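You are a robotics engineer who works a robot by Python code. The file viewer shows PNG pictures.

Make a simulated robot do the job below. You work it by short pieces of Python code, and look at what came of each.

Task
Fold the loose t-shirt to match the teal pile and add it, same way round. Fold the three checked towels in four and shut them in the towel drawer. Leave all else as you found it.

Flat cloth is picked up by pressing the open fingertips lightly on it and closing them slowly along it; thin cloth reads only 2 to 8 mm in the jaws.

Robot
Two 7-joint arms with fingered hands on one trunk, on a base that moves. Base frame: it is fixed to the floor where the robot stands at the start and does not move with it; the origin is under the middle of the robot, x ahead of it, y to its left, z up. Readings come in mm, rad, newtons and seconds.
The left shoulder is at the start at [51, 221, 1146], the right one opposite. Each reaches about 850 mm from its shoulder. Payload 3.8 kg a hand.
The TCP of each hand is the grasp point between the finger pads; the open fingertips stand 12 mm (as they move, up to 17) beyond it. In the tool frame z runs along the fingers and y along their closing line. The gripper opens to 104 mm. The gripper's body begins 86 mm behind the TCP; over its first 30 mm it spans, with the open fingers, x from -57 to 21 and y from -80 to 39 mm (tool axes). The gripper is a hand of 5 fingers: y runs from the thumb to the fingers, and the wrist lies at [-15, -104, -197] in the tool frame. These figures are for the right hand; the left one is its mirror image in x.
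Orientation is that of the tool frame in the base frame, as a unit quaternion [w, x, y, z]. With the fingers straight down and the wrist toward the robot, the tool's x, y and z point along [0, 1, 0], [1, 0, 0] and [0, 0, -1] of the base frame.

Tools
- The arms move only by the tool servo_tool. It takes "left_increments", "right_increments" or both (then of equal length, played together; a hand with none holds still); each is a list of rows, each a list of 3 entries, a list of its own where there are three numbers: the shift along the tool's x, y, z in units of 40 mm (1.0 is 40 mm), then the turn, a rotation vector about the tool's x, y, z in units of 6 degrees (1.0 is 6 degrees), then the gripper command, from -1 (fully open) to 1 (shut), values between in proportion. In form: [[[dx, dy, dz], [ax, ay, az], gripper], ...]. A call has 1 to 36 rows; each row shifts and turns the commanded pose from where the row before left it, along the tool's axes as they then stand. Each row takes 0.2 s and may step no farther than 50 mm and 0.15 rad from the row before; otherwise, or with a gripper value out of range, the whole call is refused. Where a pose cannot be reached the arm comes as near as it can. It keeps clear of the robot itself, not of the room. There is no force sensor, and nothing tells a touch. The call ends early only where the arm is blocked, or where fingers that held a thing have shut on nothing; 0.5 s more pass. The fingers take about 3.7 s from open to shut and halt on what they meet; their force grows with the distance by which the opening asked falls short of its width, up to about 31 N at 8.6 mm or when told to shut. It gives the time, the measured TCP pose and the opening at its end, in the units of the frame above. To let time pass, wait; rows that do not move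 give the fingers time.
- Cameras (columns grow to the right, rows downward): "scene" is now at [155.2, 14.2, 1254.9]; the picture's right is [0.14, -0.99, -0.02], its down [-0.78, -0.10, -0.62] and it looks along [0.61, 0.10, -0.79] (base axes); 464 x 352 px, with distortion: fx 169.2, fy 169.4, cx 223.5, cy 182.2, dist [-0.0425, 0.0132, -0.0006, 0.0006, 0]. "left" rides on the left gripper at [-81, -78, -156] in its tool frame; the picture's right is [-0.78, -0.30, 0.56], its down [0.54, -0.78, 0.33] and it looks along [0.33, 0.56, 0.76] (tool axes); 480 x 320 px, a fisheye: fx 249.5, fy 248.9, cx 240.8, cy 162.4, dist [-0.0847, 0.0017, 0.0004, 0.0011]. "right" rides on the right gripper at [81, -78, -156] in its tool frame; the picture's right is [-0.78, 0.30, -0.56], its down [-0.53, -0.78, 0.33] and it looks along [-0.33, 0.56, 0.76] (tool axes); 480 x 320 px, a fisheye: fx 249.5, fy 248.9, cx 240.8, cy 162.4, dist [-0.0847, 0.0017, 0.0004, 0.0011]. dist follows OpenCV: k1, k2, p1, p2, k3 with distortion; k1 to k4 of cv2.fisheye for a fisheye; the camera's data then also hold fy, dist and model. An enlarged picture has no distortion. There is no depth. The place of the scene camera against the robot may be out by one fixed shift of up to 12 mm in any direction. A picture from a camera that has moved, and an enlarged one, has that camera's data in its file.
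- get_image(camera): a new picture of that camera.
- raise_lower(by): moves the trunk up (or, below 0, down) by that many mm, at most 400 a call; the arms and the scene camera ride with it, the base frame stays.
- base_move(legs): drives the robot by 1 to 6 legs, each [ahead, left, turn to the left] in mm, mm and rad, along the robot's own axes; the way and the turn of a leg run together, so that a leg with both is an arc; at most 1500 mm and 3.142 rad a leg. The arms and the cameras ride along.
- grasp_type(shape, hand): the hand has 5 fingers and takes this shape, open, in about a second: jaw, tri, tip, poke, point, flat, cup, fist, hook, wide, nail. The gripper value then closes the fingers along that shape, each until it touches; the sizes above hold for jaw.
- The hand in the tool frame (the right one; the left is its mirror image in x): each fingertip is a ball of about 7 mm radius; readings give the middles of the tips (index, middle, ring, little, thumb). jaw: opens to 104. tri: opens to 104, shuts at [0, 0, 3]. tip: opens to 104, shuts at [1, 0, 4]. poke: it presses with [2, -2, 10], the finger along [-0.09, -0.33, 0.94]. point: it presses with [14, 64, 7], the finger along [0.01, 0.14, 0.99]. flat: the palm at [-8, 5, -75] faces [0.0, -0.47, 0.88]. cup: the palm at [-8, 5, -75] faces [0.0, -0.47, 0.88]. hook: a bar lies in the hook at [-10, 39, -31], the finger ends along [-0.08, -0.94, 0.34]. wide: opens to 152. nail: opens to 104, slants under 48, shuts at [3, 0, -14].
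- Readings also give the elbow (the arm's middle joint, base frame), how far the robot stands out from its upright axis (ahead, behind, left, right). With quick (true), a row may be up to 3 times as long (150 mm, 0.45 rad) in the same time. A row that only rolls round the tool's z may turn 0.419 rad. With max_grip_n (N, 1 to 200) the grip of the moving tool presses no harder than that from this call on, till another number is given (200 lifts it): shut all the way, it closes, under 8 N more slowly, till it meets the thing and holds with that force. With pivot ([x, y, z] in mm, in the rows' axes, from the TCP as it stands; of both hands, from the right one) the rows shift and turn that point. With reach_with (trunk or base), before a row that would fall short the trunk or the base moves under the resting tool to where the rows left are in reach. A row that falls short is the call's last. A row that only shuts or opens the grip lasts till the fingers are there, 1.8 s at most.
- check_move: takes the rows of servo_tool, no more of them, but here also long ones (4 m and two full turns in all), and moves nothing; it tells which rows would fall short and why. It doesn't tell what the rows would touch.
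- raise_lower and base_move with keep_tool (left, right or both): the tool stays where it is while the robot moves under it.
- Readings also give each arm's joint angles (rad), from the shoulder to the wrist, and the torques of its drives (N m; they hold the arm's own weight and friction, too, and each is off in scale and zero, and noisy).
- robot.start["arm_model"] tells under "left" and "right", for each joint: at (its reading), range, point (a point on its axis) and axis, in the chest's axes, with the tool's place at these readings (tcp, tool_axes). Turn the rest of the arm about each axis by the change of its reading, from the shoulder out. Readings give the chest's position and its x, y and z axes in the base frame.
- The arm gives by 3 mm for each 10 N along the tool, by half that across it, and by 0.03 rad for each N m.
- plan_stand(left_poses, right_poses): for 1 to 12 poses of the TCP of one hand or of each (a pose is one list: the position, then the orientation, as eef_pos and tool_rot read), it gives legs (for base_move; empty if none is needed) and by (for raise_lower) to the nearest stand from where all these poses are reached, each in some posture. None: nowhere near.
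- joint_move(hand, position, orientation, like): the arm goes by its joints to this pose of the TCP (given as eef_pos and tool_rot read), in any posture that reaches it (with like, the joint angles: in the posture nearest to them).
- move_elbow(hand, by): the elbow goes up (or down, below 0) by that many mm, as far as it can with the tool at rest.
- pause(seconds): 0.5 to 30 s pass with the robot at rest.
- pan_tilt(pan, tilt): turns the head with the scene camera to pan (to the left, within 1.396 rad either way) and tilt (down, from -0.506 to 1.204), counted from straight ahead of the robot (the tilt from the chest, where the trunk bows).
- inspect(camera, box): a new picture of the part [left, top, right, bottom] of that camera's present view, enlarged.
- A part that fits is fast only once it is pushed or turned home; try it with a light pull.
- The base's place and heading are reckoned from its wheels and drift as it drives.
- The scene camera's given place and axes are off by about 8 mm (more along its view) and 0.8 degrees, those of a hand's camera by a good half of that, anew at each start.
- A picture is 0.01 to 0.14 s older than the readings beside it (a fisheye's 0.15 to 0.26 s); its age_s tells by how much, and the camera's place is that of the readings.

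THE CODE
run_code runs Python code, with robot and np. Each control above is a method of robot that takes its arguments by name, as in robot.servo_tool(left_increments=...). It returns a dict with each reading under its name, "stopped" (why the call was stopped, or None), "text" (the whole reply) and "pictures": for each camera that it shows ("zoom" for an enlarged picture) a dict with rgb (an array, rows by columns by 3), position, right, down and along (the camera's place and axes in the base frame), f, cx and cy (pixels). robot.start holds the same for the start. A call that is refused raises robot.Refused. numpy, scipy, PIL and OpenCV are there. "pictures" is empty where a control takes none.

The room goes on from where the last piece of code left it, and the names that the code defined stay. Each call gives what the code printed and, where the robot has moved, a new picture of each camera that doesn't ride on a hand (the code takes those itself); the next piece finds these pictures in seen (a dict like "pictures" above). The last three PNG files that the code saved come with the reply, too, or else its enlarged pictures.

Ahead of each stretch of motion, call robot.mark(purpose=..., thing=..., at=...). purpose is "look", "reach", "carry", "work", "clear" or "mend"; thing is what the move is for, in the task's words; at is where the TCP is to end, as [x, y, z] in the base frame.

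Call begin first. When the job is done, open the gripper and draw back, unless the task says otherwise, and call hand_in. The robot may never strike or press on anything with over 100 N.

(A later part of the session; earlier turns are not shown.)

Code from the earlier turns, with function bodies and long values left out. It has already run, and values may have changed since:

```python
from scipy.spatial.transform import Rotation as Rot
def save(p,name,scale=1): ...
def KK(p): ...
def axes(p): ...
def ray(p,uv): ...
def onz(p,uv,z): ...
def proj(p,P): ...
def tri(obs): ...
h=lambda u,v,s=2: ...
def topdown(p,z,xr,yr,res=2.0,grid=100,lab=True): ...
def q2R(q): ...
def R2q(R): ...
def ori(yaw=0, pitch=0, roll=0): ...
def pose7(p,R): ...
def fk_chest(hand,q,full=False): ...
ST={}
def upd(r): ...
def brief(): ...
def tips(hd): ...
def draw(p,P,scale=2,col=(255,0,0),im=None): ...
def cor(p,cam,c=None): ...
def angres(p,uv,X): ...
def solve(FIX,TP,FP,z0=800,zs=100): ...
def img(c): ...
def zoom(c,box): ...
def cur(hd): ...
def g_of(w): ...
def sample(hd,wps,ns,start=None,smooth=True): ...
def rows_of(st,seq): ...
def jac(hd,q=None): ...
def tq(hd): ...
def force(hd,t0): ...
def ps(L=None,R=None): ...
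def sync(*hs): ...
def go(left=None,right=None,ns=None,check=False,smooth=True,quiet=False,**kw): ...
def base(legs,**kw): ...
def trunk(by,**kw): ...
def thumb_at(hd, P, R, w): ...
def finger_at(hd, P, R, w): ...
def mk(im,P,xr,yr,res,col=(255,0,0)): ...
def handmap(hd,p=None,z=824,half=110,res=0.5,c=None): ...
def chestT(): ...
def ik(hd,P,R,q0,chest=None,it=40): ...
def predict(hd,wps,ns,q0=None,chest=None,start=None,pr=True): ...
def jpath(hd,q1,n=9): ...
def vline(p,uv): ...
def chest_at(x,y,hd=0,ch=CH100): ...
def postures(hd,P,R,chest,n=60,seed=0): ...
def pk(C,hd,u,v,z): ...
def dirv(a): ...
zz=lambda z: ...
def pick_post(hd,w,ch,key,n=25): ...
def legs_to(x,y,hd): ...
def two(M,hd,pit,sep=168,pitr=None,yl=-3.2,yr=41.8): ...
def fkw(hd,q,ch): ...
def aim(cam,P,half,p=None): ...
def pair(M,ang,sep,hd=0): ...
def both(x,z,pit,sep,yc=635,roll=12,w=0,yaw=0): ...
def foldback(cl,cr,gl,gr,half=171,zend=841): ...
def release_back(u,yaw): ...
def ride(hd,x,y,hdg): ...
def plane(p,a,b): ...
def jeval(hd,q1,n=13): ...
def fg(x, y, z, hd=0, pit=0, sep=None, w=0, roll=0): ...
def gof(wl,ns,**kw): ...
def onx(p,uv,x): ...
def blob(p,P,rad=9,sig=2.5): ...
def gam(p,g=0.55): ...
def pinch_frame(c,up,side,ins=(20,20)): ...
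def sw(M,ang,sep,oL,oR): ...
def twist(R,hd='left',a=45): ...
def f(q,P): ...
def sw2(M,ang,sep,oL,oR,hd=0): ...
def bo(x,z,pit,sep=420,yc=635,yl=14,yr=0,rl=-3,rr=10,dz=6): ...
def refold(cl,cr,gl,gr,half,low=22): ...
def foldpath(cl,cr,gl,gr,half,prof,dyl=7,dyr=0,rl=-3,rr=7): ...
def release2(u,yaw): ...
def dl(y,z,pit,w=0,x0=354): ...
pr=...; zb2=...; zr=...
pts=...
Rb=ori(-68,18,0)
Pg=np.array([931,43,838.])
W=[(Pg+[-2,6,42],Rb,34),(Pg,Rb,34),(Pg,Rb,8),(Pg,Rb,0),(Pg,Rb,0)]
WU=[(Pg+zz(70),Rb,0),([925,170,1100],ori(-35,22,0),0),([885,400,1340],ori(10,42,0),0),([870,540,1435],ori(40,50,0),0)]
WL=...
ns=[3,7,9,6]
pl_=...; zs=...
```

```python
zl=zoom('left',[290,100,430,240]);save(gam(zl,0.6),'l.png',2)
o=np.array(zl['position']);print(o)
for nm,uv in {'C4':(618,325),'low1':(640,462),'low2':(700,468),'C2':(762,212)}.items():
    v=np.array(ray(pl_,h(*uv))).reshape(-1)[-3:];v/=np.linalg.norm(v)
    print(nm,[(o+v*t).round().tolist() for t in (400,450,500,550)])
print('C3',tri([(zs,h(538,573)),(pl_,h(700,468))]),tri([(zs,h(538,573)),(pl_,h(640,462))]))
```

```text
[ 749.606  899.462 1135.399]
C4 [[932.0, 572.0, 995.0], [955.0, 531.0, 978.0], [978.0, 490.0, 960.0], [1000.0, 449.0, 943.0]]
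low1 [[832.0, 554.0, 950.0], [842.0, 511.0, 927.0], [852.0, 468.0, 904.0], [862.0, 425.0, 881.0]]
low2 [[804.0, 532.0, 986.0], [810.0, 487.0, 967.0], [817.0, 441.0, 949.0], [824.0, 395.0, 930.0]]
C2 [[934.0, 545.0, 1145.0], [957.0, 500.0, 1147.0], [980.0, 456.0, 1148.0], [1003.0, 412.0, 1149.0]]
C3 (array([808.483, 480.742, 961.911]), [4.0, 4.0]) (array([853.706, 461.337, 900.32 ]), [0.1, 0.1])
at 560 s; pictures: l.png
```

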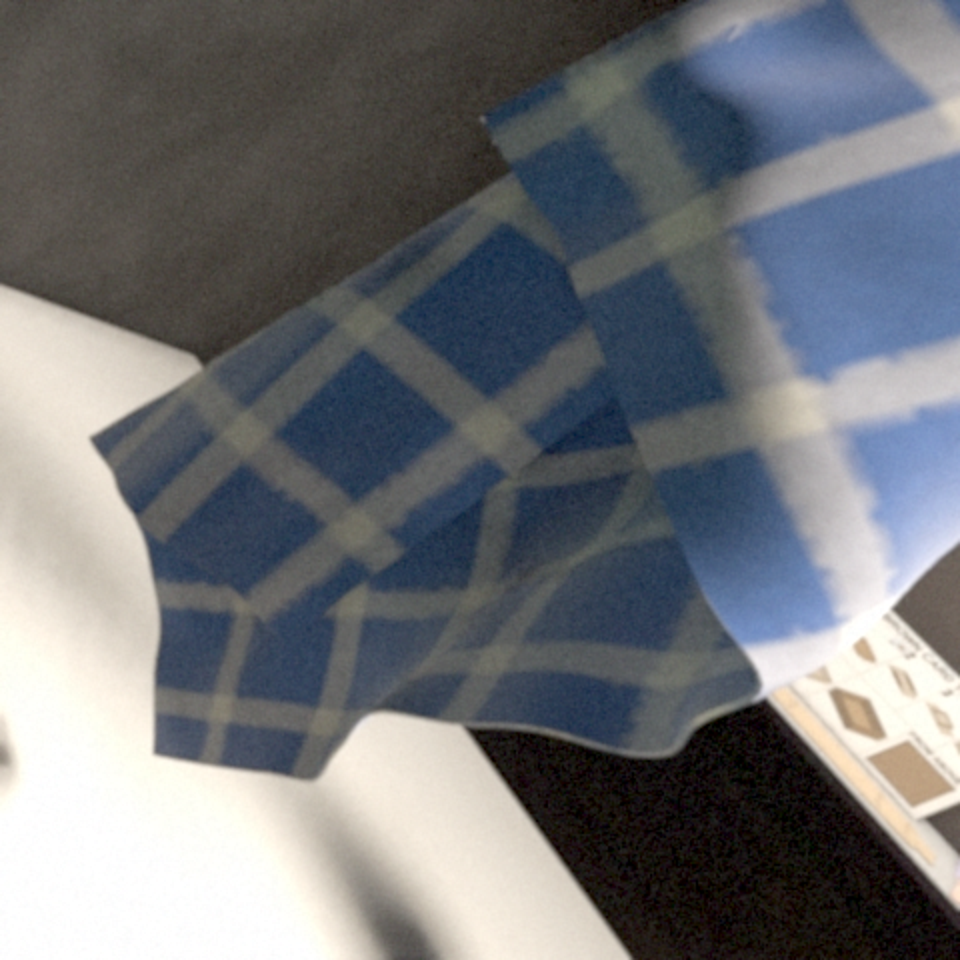

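```python
zlA=aim('left',[940,560,995],40)
WL=[([925,690,1018],ori(0,0,-80),36)]
predict('left',WL+[([940,540,1010],ori(0,0,-80),36)],[6,4])
if go(left=WL,ns=[6],check=True):
    robot.mark(purpose='reach',thing='blue checked towel corner',at=[940,540,1010])
    go(left=WL,ns=[6])
    plB=img('left');zlB=aim('left',[940,560,995],55,plB);save(gam(zlB,0.6),'l.png',2);save(gam(zlA,0.6),'a.png',2)
    save(aim('scene',[900,560,1000],50),'z.png',2)
```

```text
left [ 925.  690. 1018.] e 0 0.00 elb [ 540. 1058. 1054.] wr [ 821.  887. 1038.] [ 1.03  1.04 -1.04  1.76  2.4  -0.31  0.28]
left [ 940.  540. 1010.] e 0 0.00 elb [ 634.  988. 1099.] wr [ 836.  737. 1030.] [ 1.51  0.72 -1.66  1.67  2.24  0.09  0.64]
max step 21 mm 0.017 rad; every row is in reach
left at [ 926.1  690.9 1017.7] err [ 1.1  0.9 -0.3] ang 0.002 w 35.8
at 563 s; pictures: scene, l.png, a.png, z.png
```

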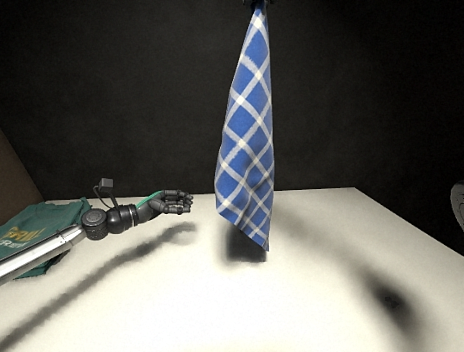

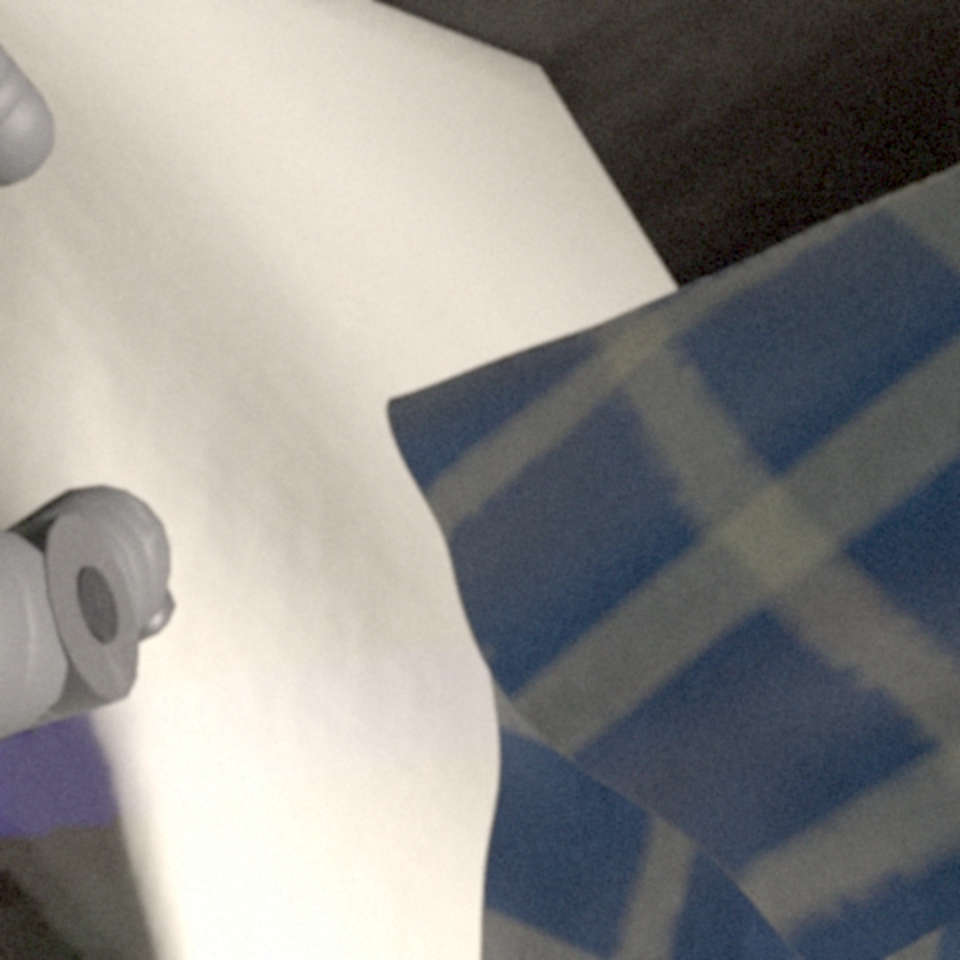

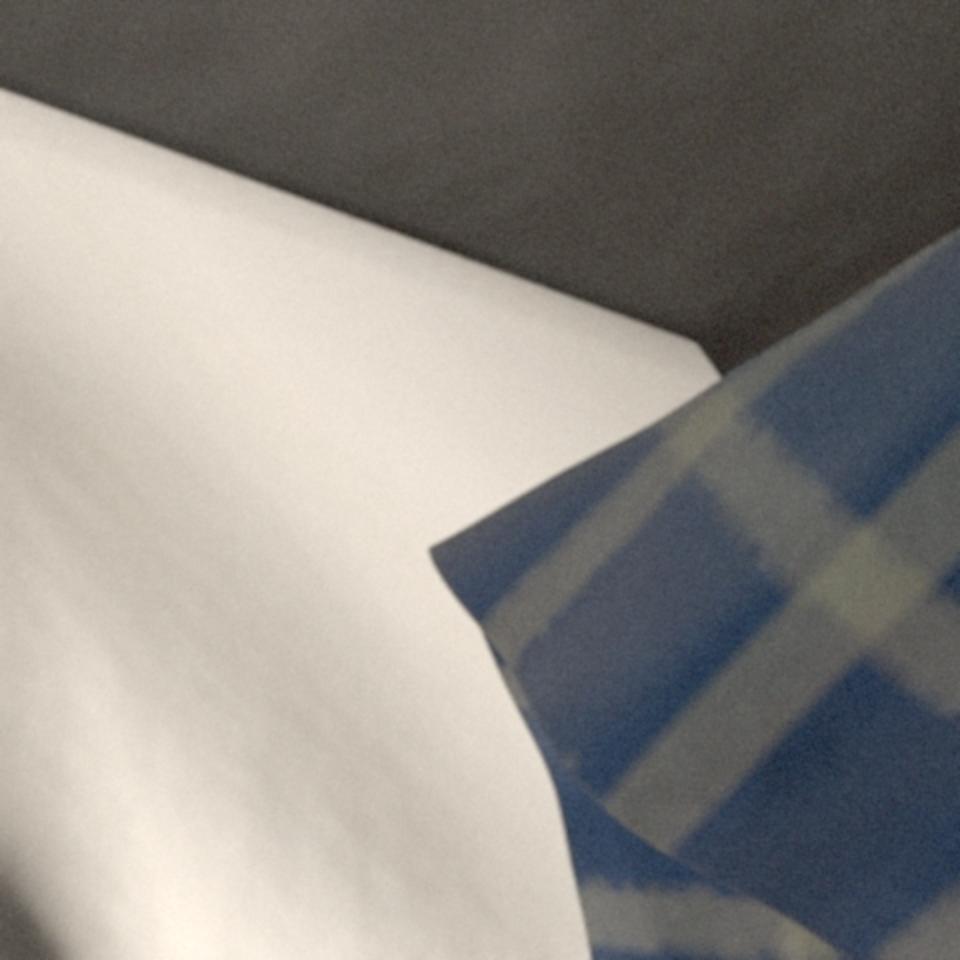

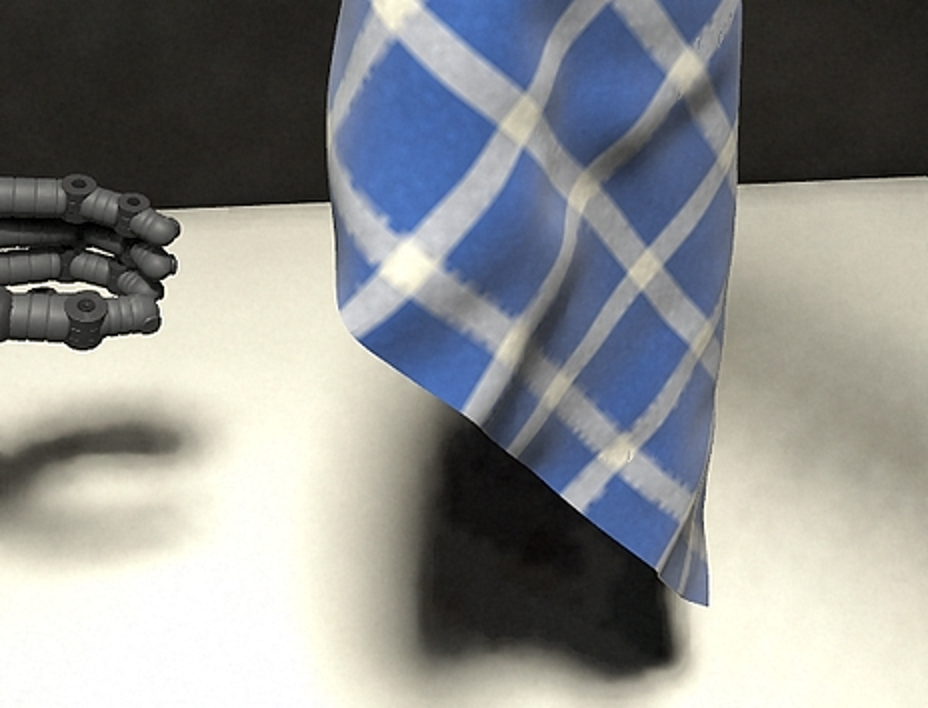

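```python
WR=[([845,545,1432],ori(92,42,-14),0),([815,545,1425],ori(138,32,-32),0)]
WL=[([930,715,1015],ori(-18,0,-78),36),([935,725,1010],ori(-40,0,-76),36)];ns=[9,9]
predict('right',WR,ns);predict('left',WL,ns)
if go(left=WL,right=WR,ns=ns,check=True):
    go(left=WL,right=WR,ns=ns)
    robot.pause(seconds=1.5)
    plB=img('left');save(gam(plB,0.7),'l.png',2)
    zs=aim('scene',[840,560,1030],60);save(zs,'z.png',2);brief()
```

```text
right [ 845.  545. 1432.] e 0 0.00 elb [ 671.  296. 1216.] wr [ 819.  336. 1507.] [ 1.85  0.31 -0.34  1.13  1.79 -1.52 -0.54]
right [ 815.  545. 1425.] e 0 0.00 elb [ 654.  352. 1286.] wr [ 888.  355. 1518.] [ 2.1   0.11 -0.29  0.5   2.   -1.98 -1.21]
left [ 930.  715. 1015.] e 0 0.00 elb [ 575. 1024. 1034.] wr [ 891.  934. 1041.] [ 1.04  0.86 -0.88  1.37  2.44 -0.9   0.09]
left [ 935.  725. 1010.] e 0 0.00 elb [ 652.  940. 1063.] wr [ 980.  942. 1043.] [ 1.32  0.51 -0.95  0.68  2.41 -1.53 -0.16]
max step 4 mm 0.085 rad; every row is in reach
left at [ 936.6  726.8 1009.5] err [ 1.6  1.8 -0.5] ang 0.005 w 35.8
right at [ 816.   545.  1423.9] err [ 1.   0.  -1.1] ang 0.005 w 1.7
left [ 936.6  726.8 1009.5] ypr [-40.    0.3 -76. ] w 35.8 elb [653.1, 937.9, 1061.9] q [1.318, 0.503, -0.923, 0.667, 2.389, -1.546, -0.159]
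right [ 816.   545.  1423.9] ypr [138.1  31.8 -31.8] w 1.7 elb [650.0, 346.0, 1293.2] q [2.14, 0.148, -0.494, 0.463, 2.187, -1.951, -1.255]
t 567.2 base [346.6, 597.5, -0.001] chest [358.3, 598.0, 1153.2] [0.9902, -0.0043, -0.1399] trunk [-226.0, 230.0] out [680.0, 360.0, 410.0, 360.0]
at 569 s; pictures: scene, l.png, z.png
```

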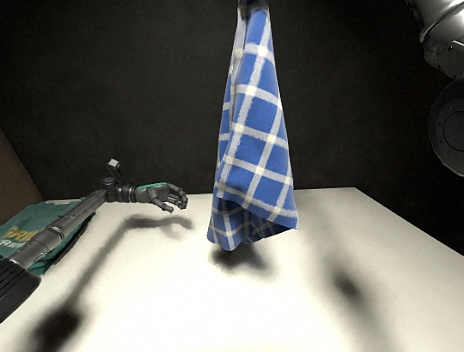

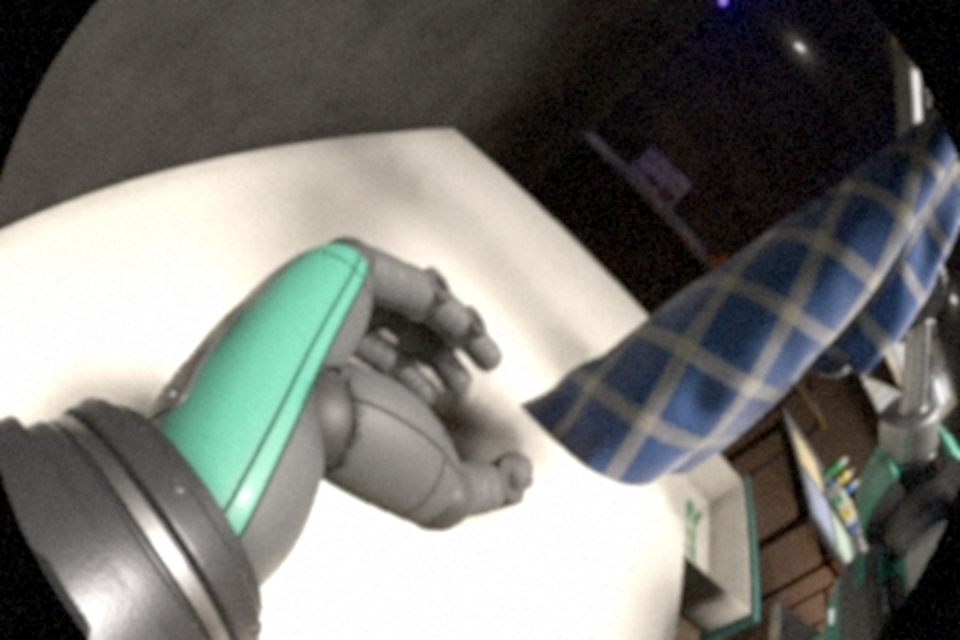

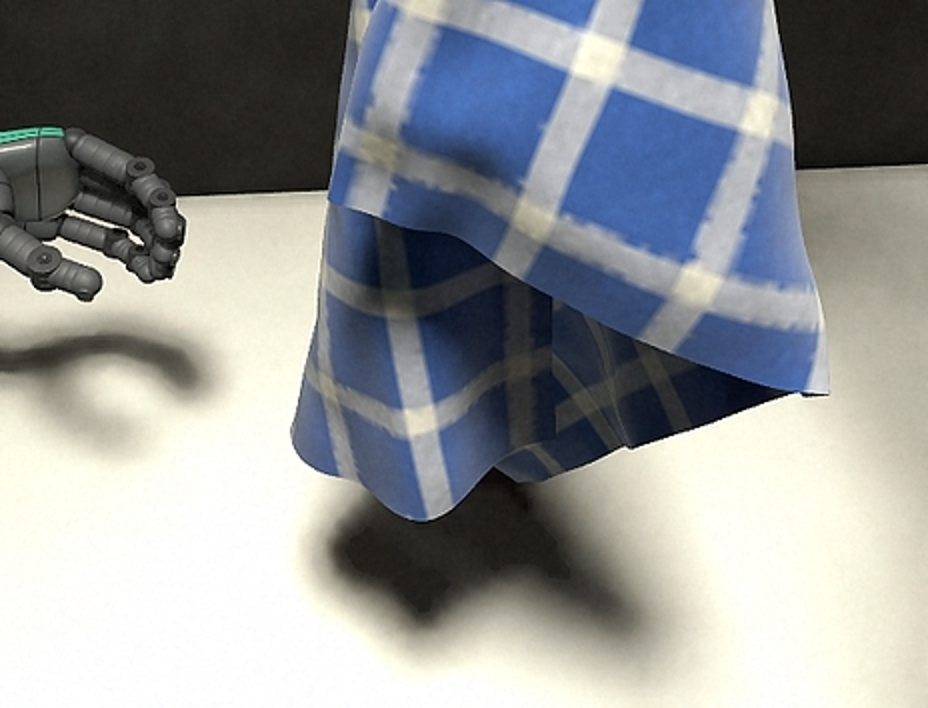

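```python
brief()
```

```text
left [ 936.6  726.8 1009.5] ypr [-40.    0.3 -76. ] w 35.8 elb [653.1, 937.9, 1061.9] q [1.318, 0.503, -0.923, 0.667, 2.389, -1.546, -0.159]
right [ 816.   545.  1423.9] ypr [138.1  31.8 -31.8] w 1.7 elb [650.0, 346.0, 1293.2] q [2.14, 0.148, -0.494, 0.463, 2.187, -1.951, -1.255]
t 567.2 base [346.6, 597.5, -0.001] chest [358.3, 598.0, 1153.2] [0.9902, -0.0043, -0.1399] trunk [-226.0, 230.0] out [680.0, 360.0, 410.0, 360.0]
at 569 s; pictures: none, as the robot has not moved
```

```python
ps=img('scene');pl=img('left');pr=img('right')
save(ps,'a.png',2);save(gam(pl,.7),'b.png',2);save(gam(zs,.7),'c.png',1)
print(zs['rgb'].shape,zs['f'])
```

```text
(354, 464, 3) 486.5
at 573 s; pictures: a.png, b.png, c.png
```

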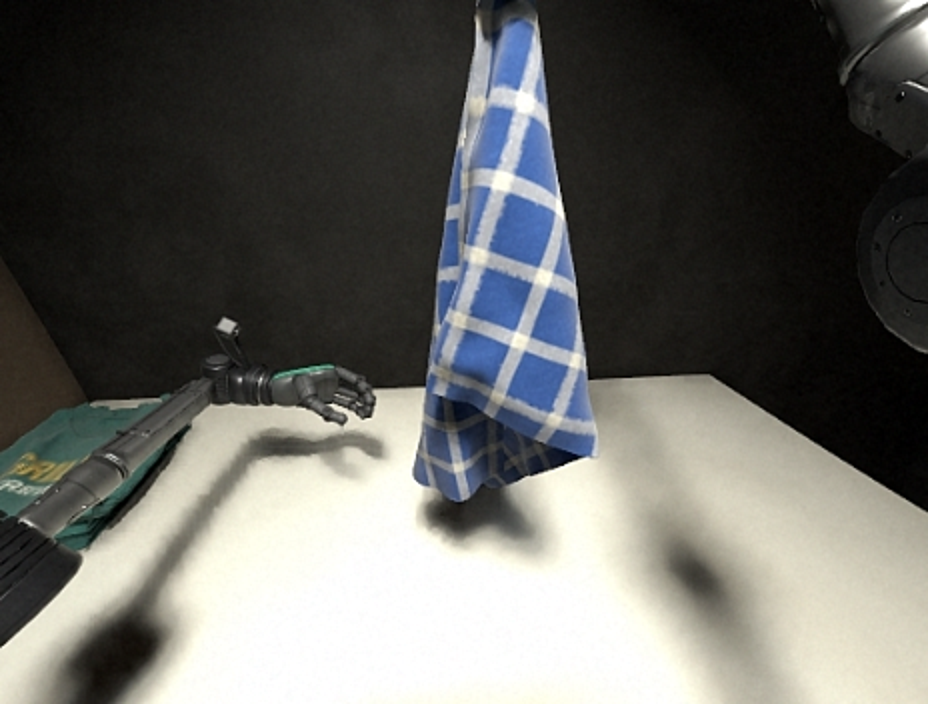

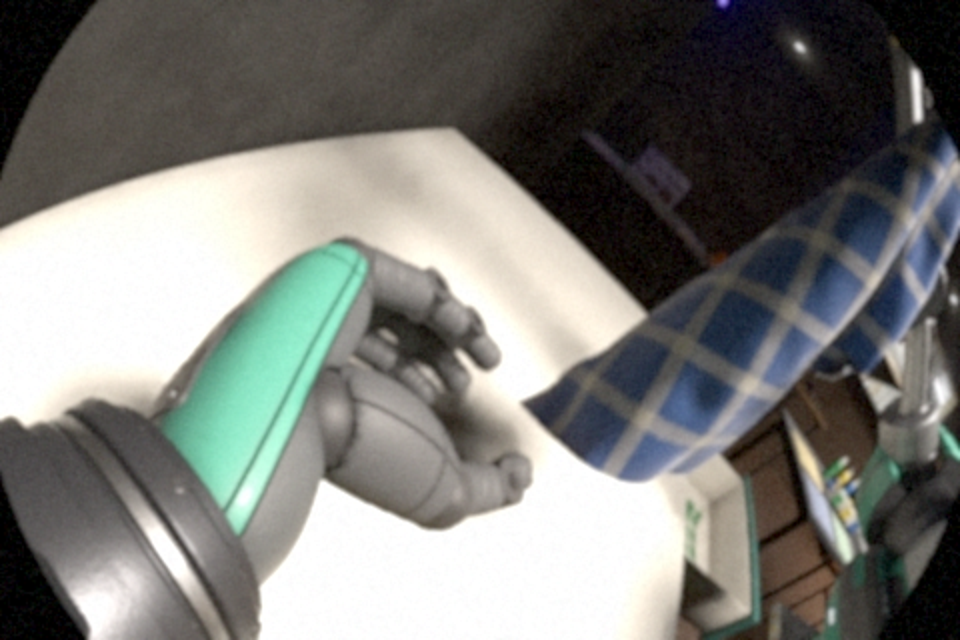

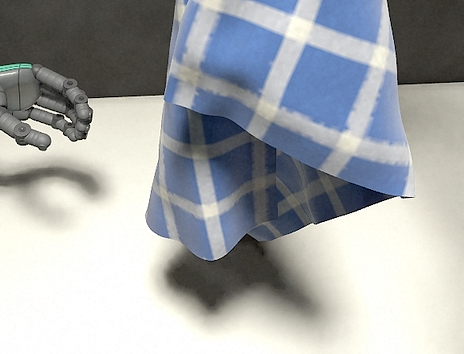

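```python
z1=zoom('scene',[200,185,305,265]);save(gam(z1,.6),'a.png',2)
z2=zoom('left',[250,140,450,260]);save(gam(z2,.6),'b.png',2)
z3=zoom('scene',[170,0,370,200]);save(gam(z3,.7),'c.png',2)
print(z1['rgb'].shape,z2['rgb'].shape,z3['rgb'].shape)
```

```text
(354, 464, 3) (480, 480, 3) (354, 464, 3)
at 578 s; pictures: a.png, b.png, c.png
```

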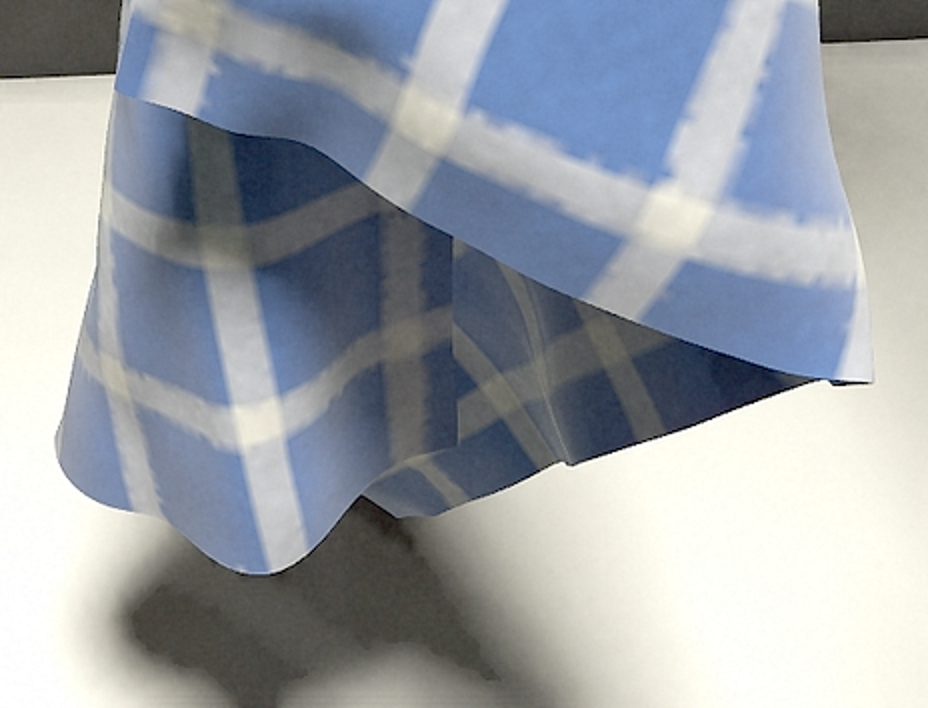

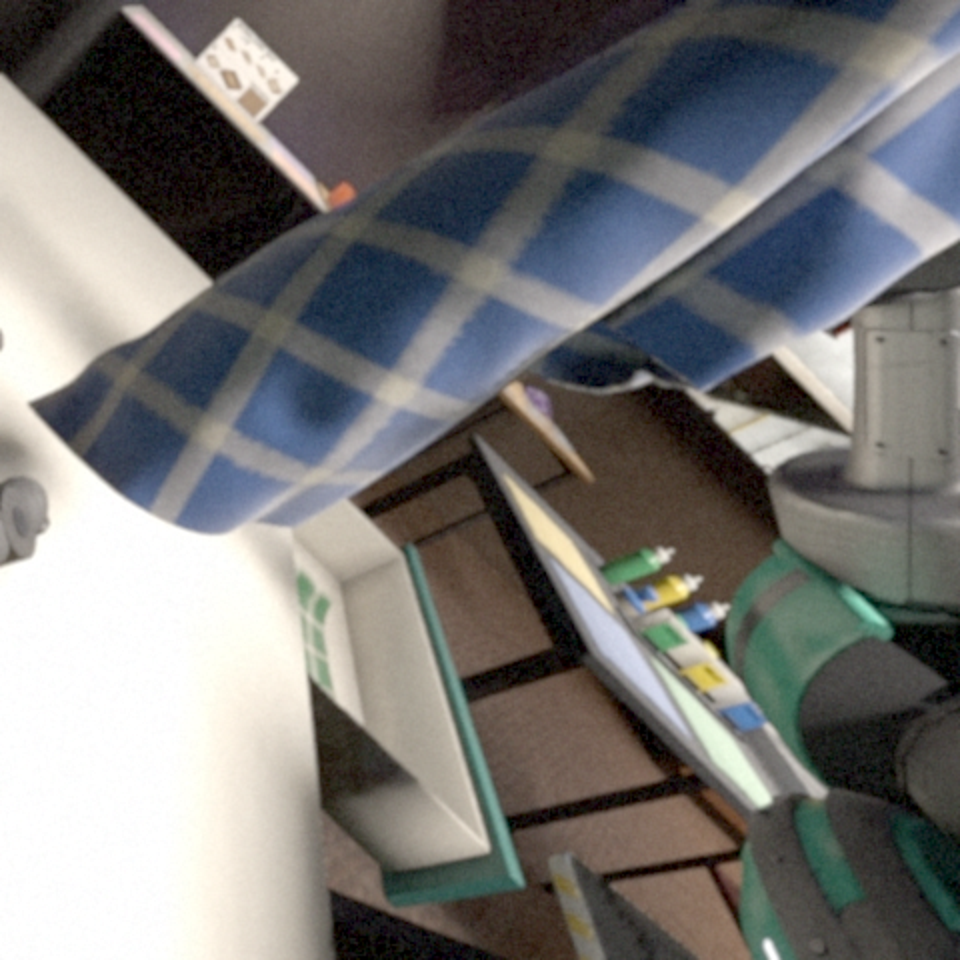

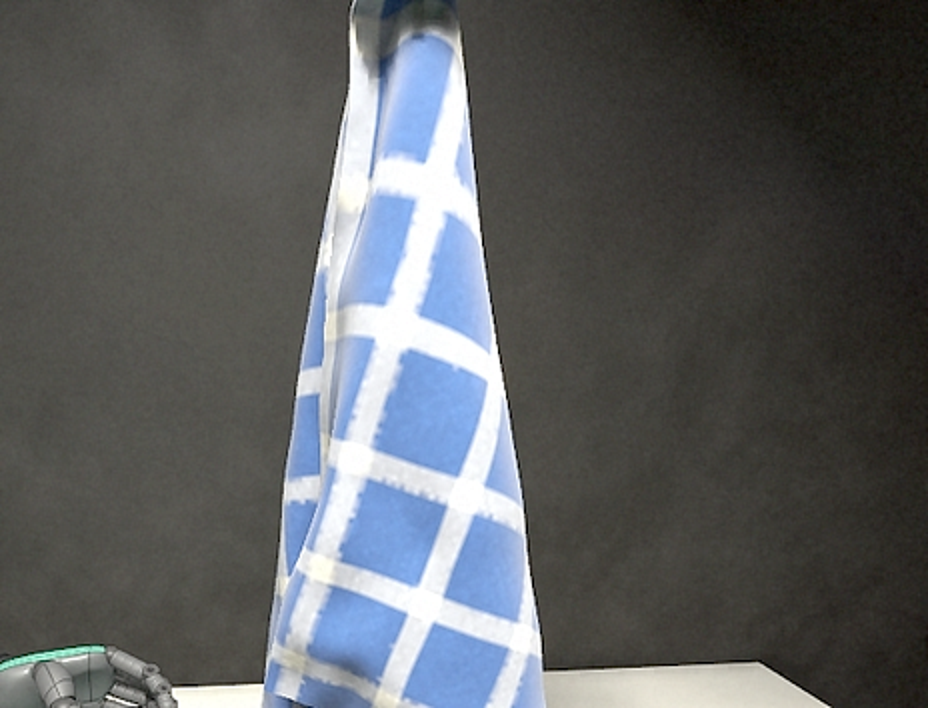

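```python
save(gam(pr,.6),'a.png',2)
z4=zoom('left',[380,30,480,190]);save(gam(z4,.6),'b.png',2)
z5=zoom('scene',[232,205,290,255]);save(gam(z5,.45),'c.png',2)
H0=cur('right')[0]
def onsph(p,uv,c,r):
    o=np.array(p['position']);d=ray(p,uv)[0];b=(o-c)@d;D=b*b-((o-c)@(o-c)-r*r)
    if D<0: return None
    return (o+d*(-b-np.sqrt(D))).round(),(o+d*(-b+np.sqrt(D))).round()
print(z1['position'])
for uv,r in(((457,447),480),((116,90),320),((260,573),490),((60,450),510),((400,517),580),((872,382),375),((570,465),490)):
    print(uv,onsph(z1,h(*uv),H0,r))
```

```text
[ 521.862  599.472 1305.591]
(457, 447) (array([ 350.,  643., 1482.]), array([871., 511., 948.]))
(116, 90) (array([ 524.,  600., 1304.]), array([ 830.,  615., 1112.]))
(260, 573) (array([ 341.,  613., 1521.]), array([834., 576., 935.]))
(60, 450) (array([ 315.,  576., 1516.]), array([891., 641., 929.]))
(400, 517) (array([ 270.,  652., 1587.]), array([926., 516., 855.]))
(872, 382) (array([ 458.,  640., 1367.]), array([ 774.,  441., 1066.]))
(570, 465) (array([ 345.,  664., 1491.]), array([868., 474., 942.]))
at 582 s; pictures: a.png, b.png, c.png
```

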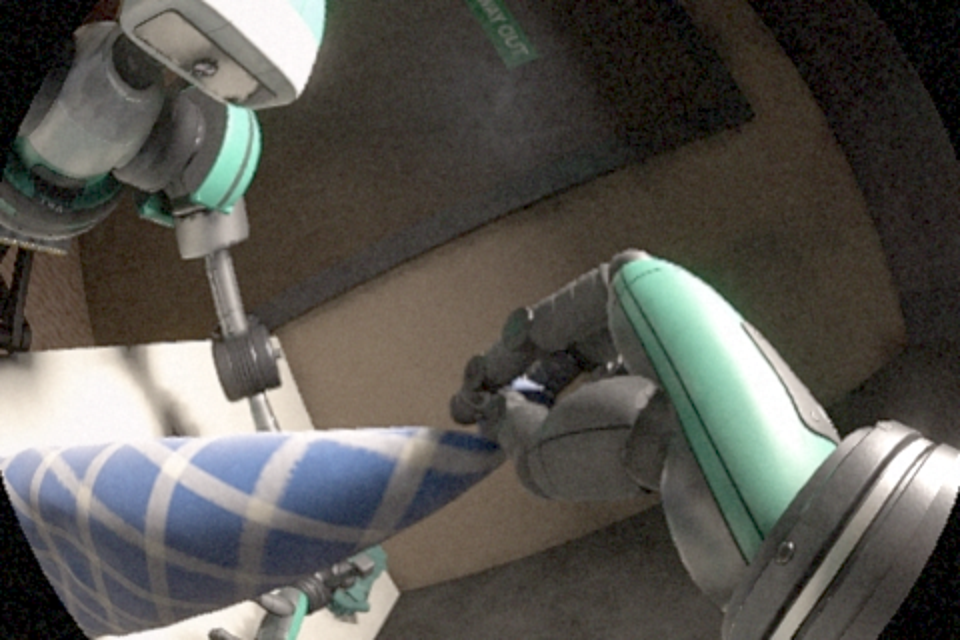

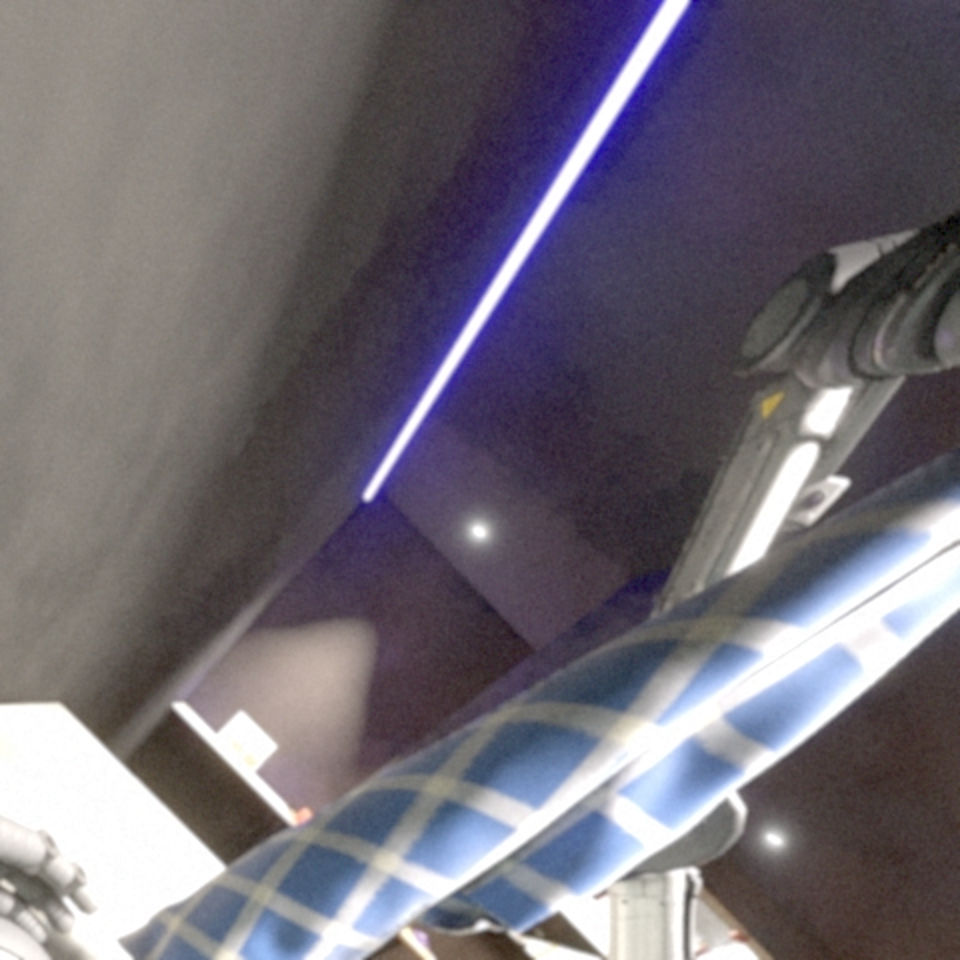

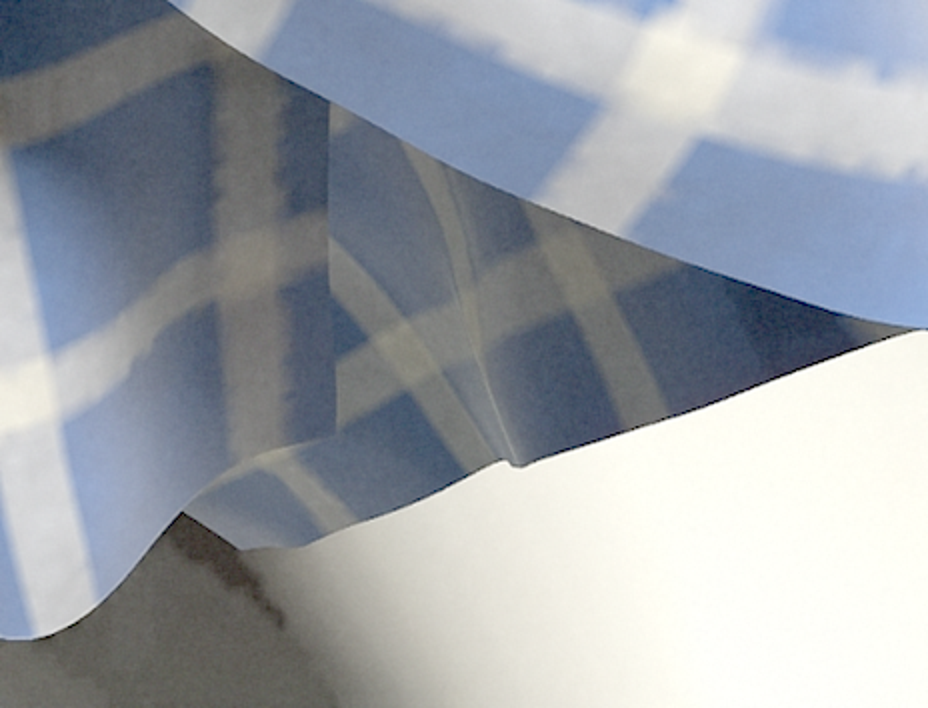

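```python
def axh(R,hd='right'):
    v=R@np.array([15 if hd=='right' else -15,104,197.]);return round(np.degrees(np.arctan2(v[1],v[0]))),round(np.degrees(np.arcsin(v[2]/np.linalg.norm(v))))
for o in((138,32,-32),(90,36,-22),(40,41,-10),(-15,45,0),(-25,40,-10),(-10,32,-32)):
    print(o,axh(ori(*o)),twist(ori(*o),'right'))
W=[([830,545,1428],ori(90,35,-26),0),([848,545,1432],ori(38,38,-18),0),([865,545,1436],ori(-16,40,-10),0)]
predict('right',W,[11,9,12]);go(right=W,ns=[11,9,12],check=True)
```

```text
(138, 32, -32) (111, -25) (np.float64(141.74243353787455), np.float64(34.27819671354445))
(90, 36, -22) (73, -24) (np.float64(97.56414504075471), np.float64(41.86631293468554))
(40, 41, -10) (35, -21) (np.float64(53.44661038644522), np.float64(51.81359618809438))
(-15, 45, 0) (-11, -17) (np.float64(4.47122063449069), np.float64(59.99999999999999))
(-25, 40, -10) (-30, -22) (np.float64(-11.90682174159977), np.float64(51.133577370551066))
(-10, 32, -32) (-37, -25) (np.float64(-6.257566462125419), np.float64(34.278196713544446))
right [ 830.  545. 1428.] e 0 0.00 elb [ 645.  243. 1229.] wr [ 757.  354. 1519.] [ 1.93  0.53 -0.62  1.37  1.84 -1.34 -0.49]
right [ 848.  545. 1432.] e 0 0.00 elb [ 617.  236. 1280.] wr [ 661.  458. 1519.] [ 2.18  0.58 -0.94  1.66  1.17 -1.39  0.45]
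right [ 865.  545. 1436.] e 0 0.00 elb [ 609.  347. 1348.] wr [ 672.  621. 1520.] [ 2.44  0.2  -1.29  1.34  0.75 -1.92  0.98]
max step 2 mm 0.093 rad; every row is in reach
at 586 s; pictures: scene
```

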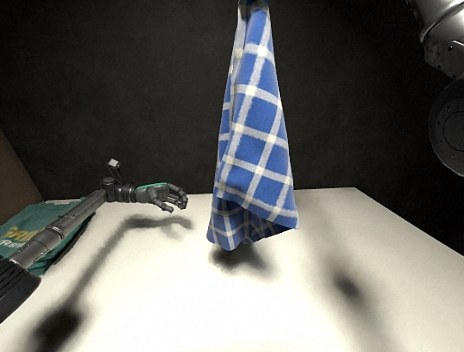

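```python
W=[([832,540,1428],ori(92,32,-32),0),([848,535,1432],ori(47,32,-32),0),([865,530,1436],ori(3,32,-32),0)]
predict('right',W,[10,8,11]);ok=go(right=W,ns=[10,8,11],check=True)
if ok:
    robot.mark(purpose='work',thing='blue checked towel',at=[865,530,1436])
    go(right=W,ns=[10,8,11]);robot.pause(seconds=1.0)
    ps=img('scene');pl=img('left')
    zs=aim('scene',[850,530,1000],62,ps);zl=aim('left',[830,540,980],70,pl)
    save(gam(zs,.6),'a.png',2);save(gam(zl,.6),'b.png',2);save(gam(pl,.7),'c.png',2)
```

```text
right [ 832.  540. 1428.] e 0 0.00 elb [ 642.  240. 1231.] wr [ 746.  355. 1521.] [ 1.94  0.54 -0.62  1.4   1.8  -1.34 -0.54]
right [ 848.  535. 1432.] e 0 0.00 elb [ 616.  241. 1287.] wr [ 657.  465. 1525.] [ 2.21  0.56 -0.96  1.64  1.17 -1.44  0.24]
right [ 865.  530. 1436.] e 0 0.00 elb [ 607.  345. 1350.] wr [ 679.  612. 1529.] [ 2.45  0.2  -1.29  1.3   0.81 -1.89  0.62]
max step 2 mm 0.098 rad; every row is in reach
right at [ 865.7  531.2 1435. ] err [ 0.7  1.2 -1. ] ang 0.004 w 1.7
at 598 s; pictures: scene, a.png, b.png, c.png
```

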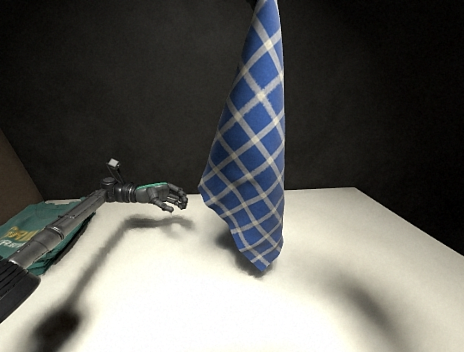

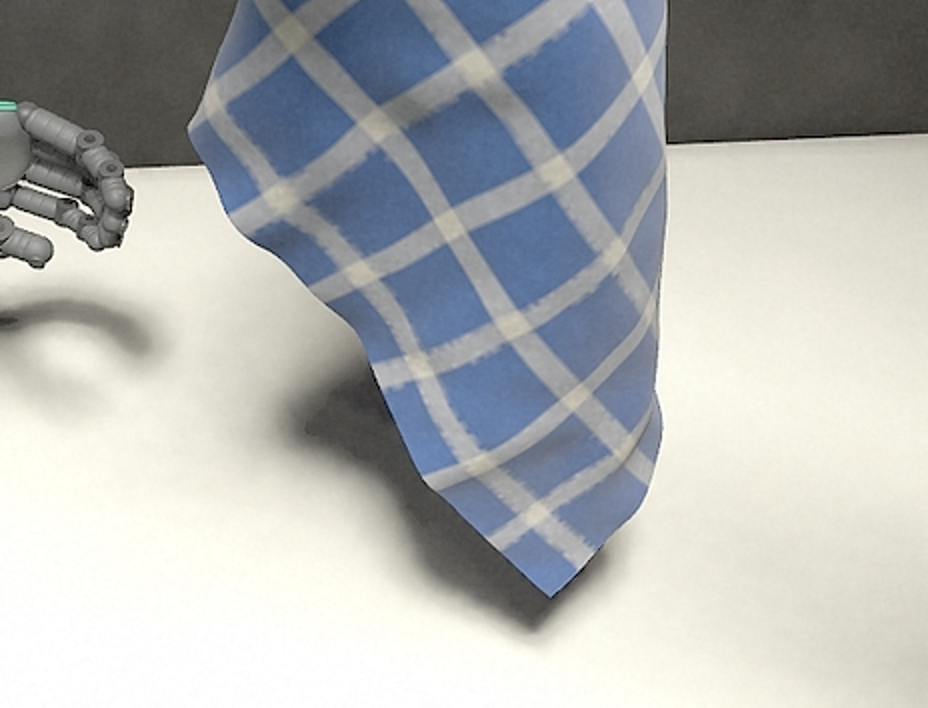

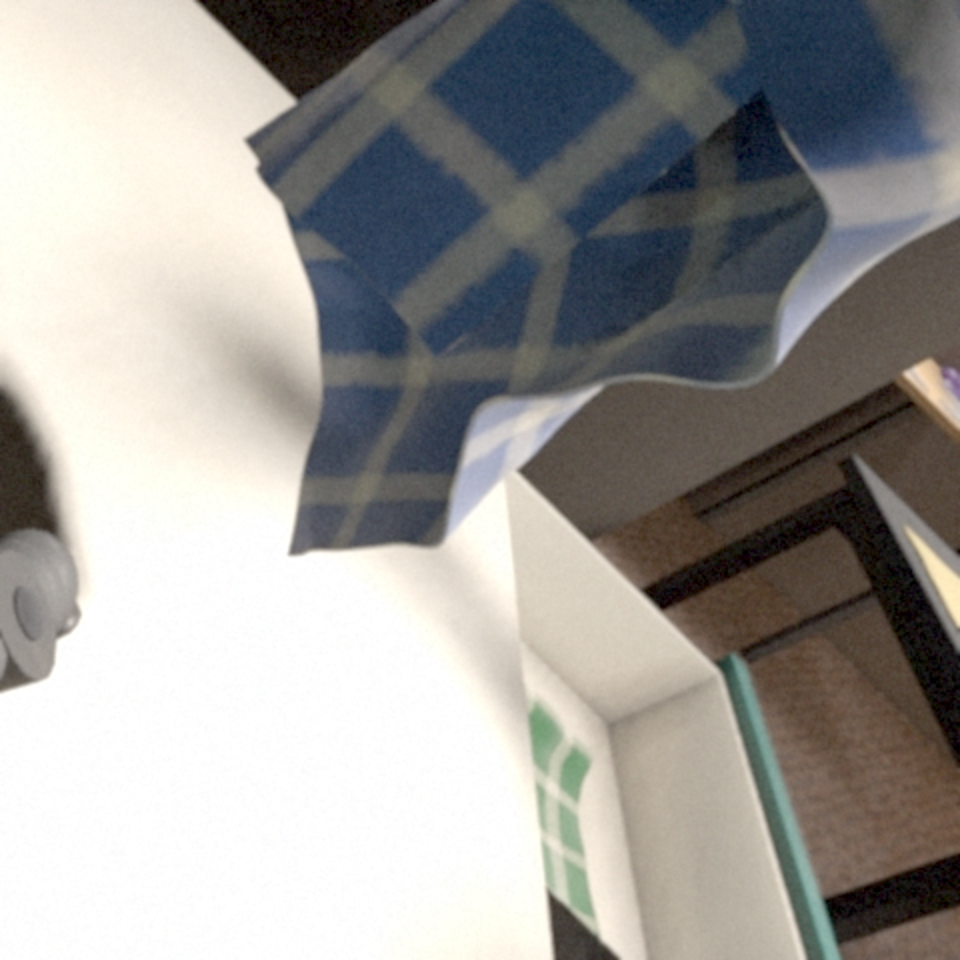

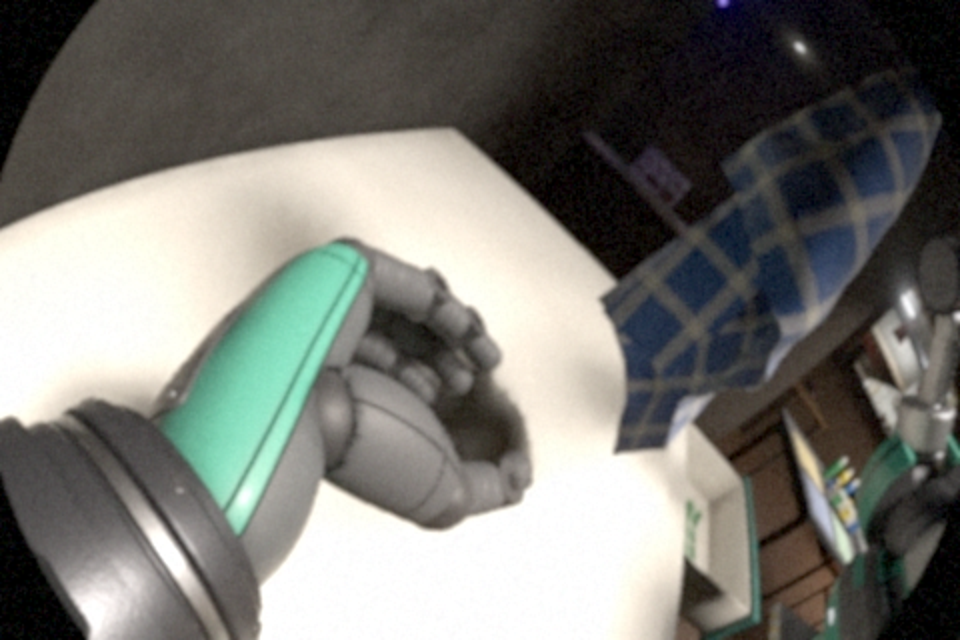

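```python
H1=cur('right')[0];Rz=Rot.from_euler('z',-135,degrees=True).as_matrix()
def carry(p):
    q=dict(p);q['position']=H1+Rz@(np.array(p['position'])-H0)
    for k in('right','down','along'): q[k]=Rz@np.array(p[k])
    return q
z1c=carry(z1)
print('C3',tri([(zs,h(552,597)),(zl,h(291,553))]),tri([(z1c,h(400,517)),(zl,h(291,553))]))
print('bend',tri([(zs,h(425,480)),(zl,h(443,545))]), tri([(zs,h(372,368)),(zl,h(482,403))]))
print('C4',tri([(z1c,h(457,447)),(zl,h(432,352))]),onsph(zl,h(432,352),H1,480))
print('x-stripe',tri([(z1c,h(405,332)),(zl,h(522,214))]))
print('edge@stripe',tri([(z1c,h(455,320)),(zl,h(570,246))]))
print('bottom stripe',tri([(z1c,h(405,462)),(zl,h(400,312))]))
print('2nd',tri([(z1c,h(255,428)),(zl,h(398,88))]),tri([(z1c,h(285,568)),(zl,h(278,190))]))
print(pl['position'])
z6=aim('left',[850,530,1060],55,pl);save(gam(z6,.5),'a.png',2)
```

```text
C3 (array([789.796, 493.965, 903.078]), [3.5, 3.5]) (array([785.869, 487.608, 894.738]), [2.4, 2.4])
bend (array([795.421, 554.636, 975.757]), [2.9, 2.9]) (array([ 827.738,  573.173, 1015.369]), [2.9, 2.9])
C4 (array([ 837.893,  539.083, 1004.076]), [2.7, 2.7]) (array([ 963.,  887., 1127.]), array([798., 436., 970.]))
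x-stripe (array([ 850.948,  526.656, 1046.373]), [1.9, 1.9])
edge@stripe (array([ 840.298,  536.039, 1050.782]), [3.1, 3.1])
bottom stripe (array([ 850.385,  530.596, 1002.255]), [3.3, 3.3])
2nd (array([ 899.963,  517.755, 1042.969]), [4.0, 4.0]) (array([ 900.473,  529.136, 1001.015]), [3.5, 3.5])
[ 960.668  880.819 1125.432]
at 598 s; pictures: a.png
```

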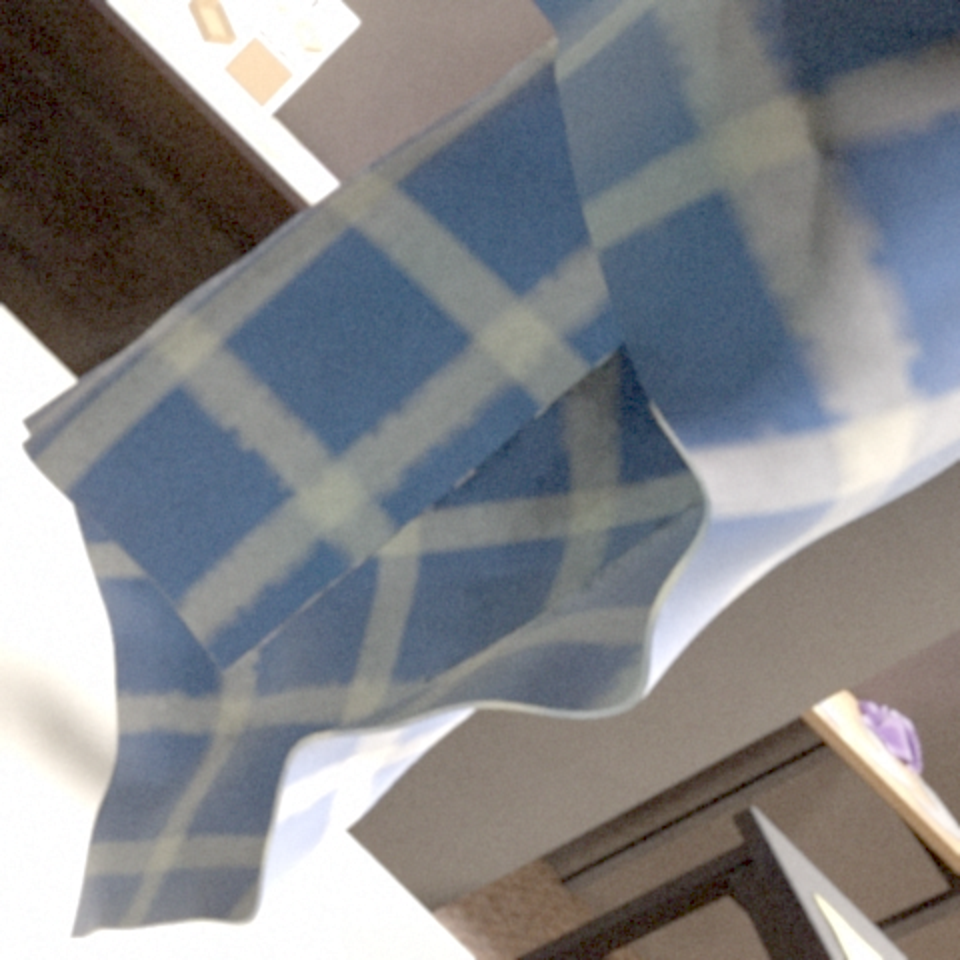

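```python
for a,b in(((497,548),(345,547)),((430,482),(443,540)),((380,385),(465,445)),((355,332),(484,402)),((315,295),(590,382)),((270,252),(720,385)),((235,222),(778,335)),((192,125),(828,205))):
    X,e=tri([(zs,h(*a)),(zl,h(*b))]);print(a,X.round(),e,round(np.linalg.norm(X-H1)))
print('short edge')
for a,b in(((587,560),(300,490)),((648,480),(325,370)),((660,410),(305,240))):
    X,e=tri([(zs,h(*a)),(zl,h(*b))]);print(a,X.round(),e,round(np.linalg.norm(X-H1)))
print('crossings')
for a,b in(((535,517),(375,488)),((475,463),(470,480)),((632,447),(420,365)),((572,400),(530,365))):
    X,e=tri([(zs,h(*a)),(zl,h(*b))]);print(a,X.round(),e,round(np.linalg.norm(X-H1)))
print('front flap')
for a,b in(((116,90),None),):
    pass
for a,b in(((385,195),(590,228)),((610,305),(680,430)),((440,118),(745,140)),((672,222),(875,435))):
    X,e=tri([(z1c,h(*a)),(z6,h(*b))]);print(a,X.round(),e,round(np.linalg.norm(X-H1)))
print(np.array(ST['left_fingertips']))
```

```text
(497, 548) [793. 521. 934.] [2.7, 2.7] 506
(430, 482) [795. 552. 975.] [2.4, 2.4] 465
(380, 385) [ 823.  571. 1006.] [0.6, 0.6] 433
(355, 332) [ 835.  583. 1023.] [2.0, 2.0] 416
(315, 295) [ 832.  599. 1049.] [0.3, 0.3] 394
(270, 252) [ 827.  618. 1073.] [1.8, 1.8] 374
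(235, 222) [ 834.  630. 1087.] [1.5, 1.5] 363
(192, 125) [ 862.  650. 1113.] [2.3, 2.3] 343
short edge
(587, 560) [800. 476. 914.] [3.5, 3.5] 528
(648, 480) [821. 445. 941.] [3.6, 3.6] 503
(660, 410) [856. 428. 959.] [3.6, 3.6] 487
crossings
(535, 517) [798. 504. 949.] [2.6, 2.6] 492
(475, 463) [796. 533. 986.] [1.6, 1.6] 454
(632, 447) [809. 462. 976.] [4.2, 4.2] 468
(572, 400) [ 802.  495. 1013.] [3.6, 3.6] 428
front flap
(385, 195) [ 877.  539. 1117.] [6.7, 6.7] 319
(610, 305) [ 856.  590. 1104.] [9.9, 9.9] 336
(440, 118) [ 877.  552. 1143.] [6.7, 6.7] 293
(672, 222) [ 841.  596. 1122.] [11.0, 11.0] 320
[[ -6.4  26.    4.5]
 [ 10.6  24.8   3.5]
 [ 27.6  25.4   0. ]
 [ 41.5  28.2 -12.5]
 [  0.2 -25.7   3.5]]
at 598 s; pictures: none, as the robot has not moved
```

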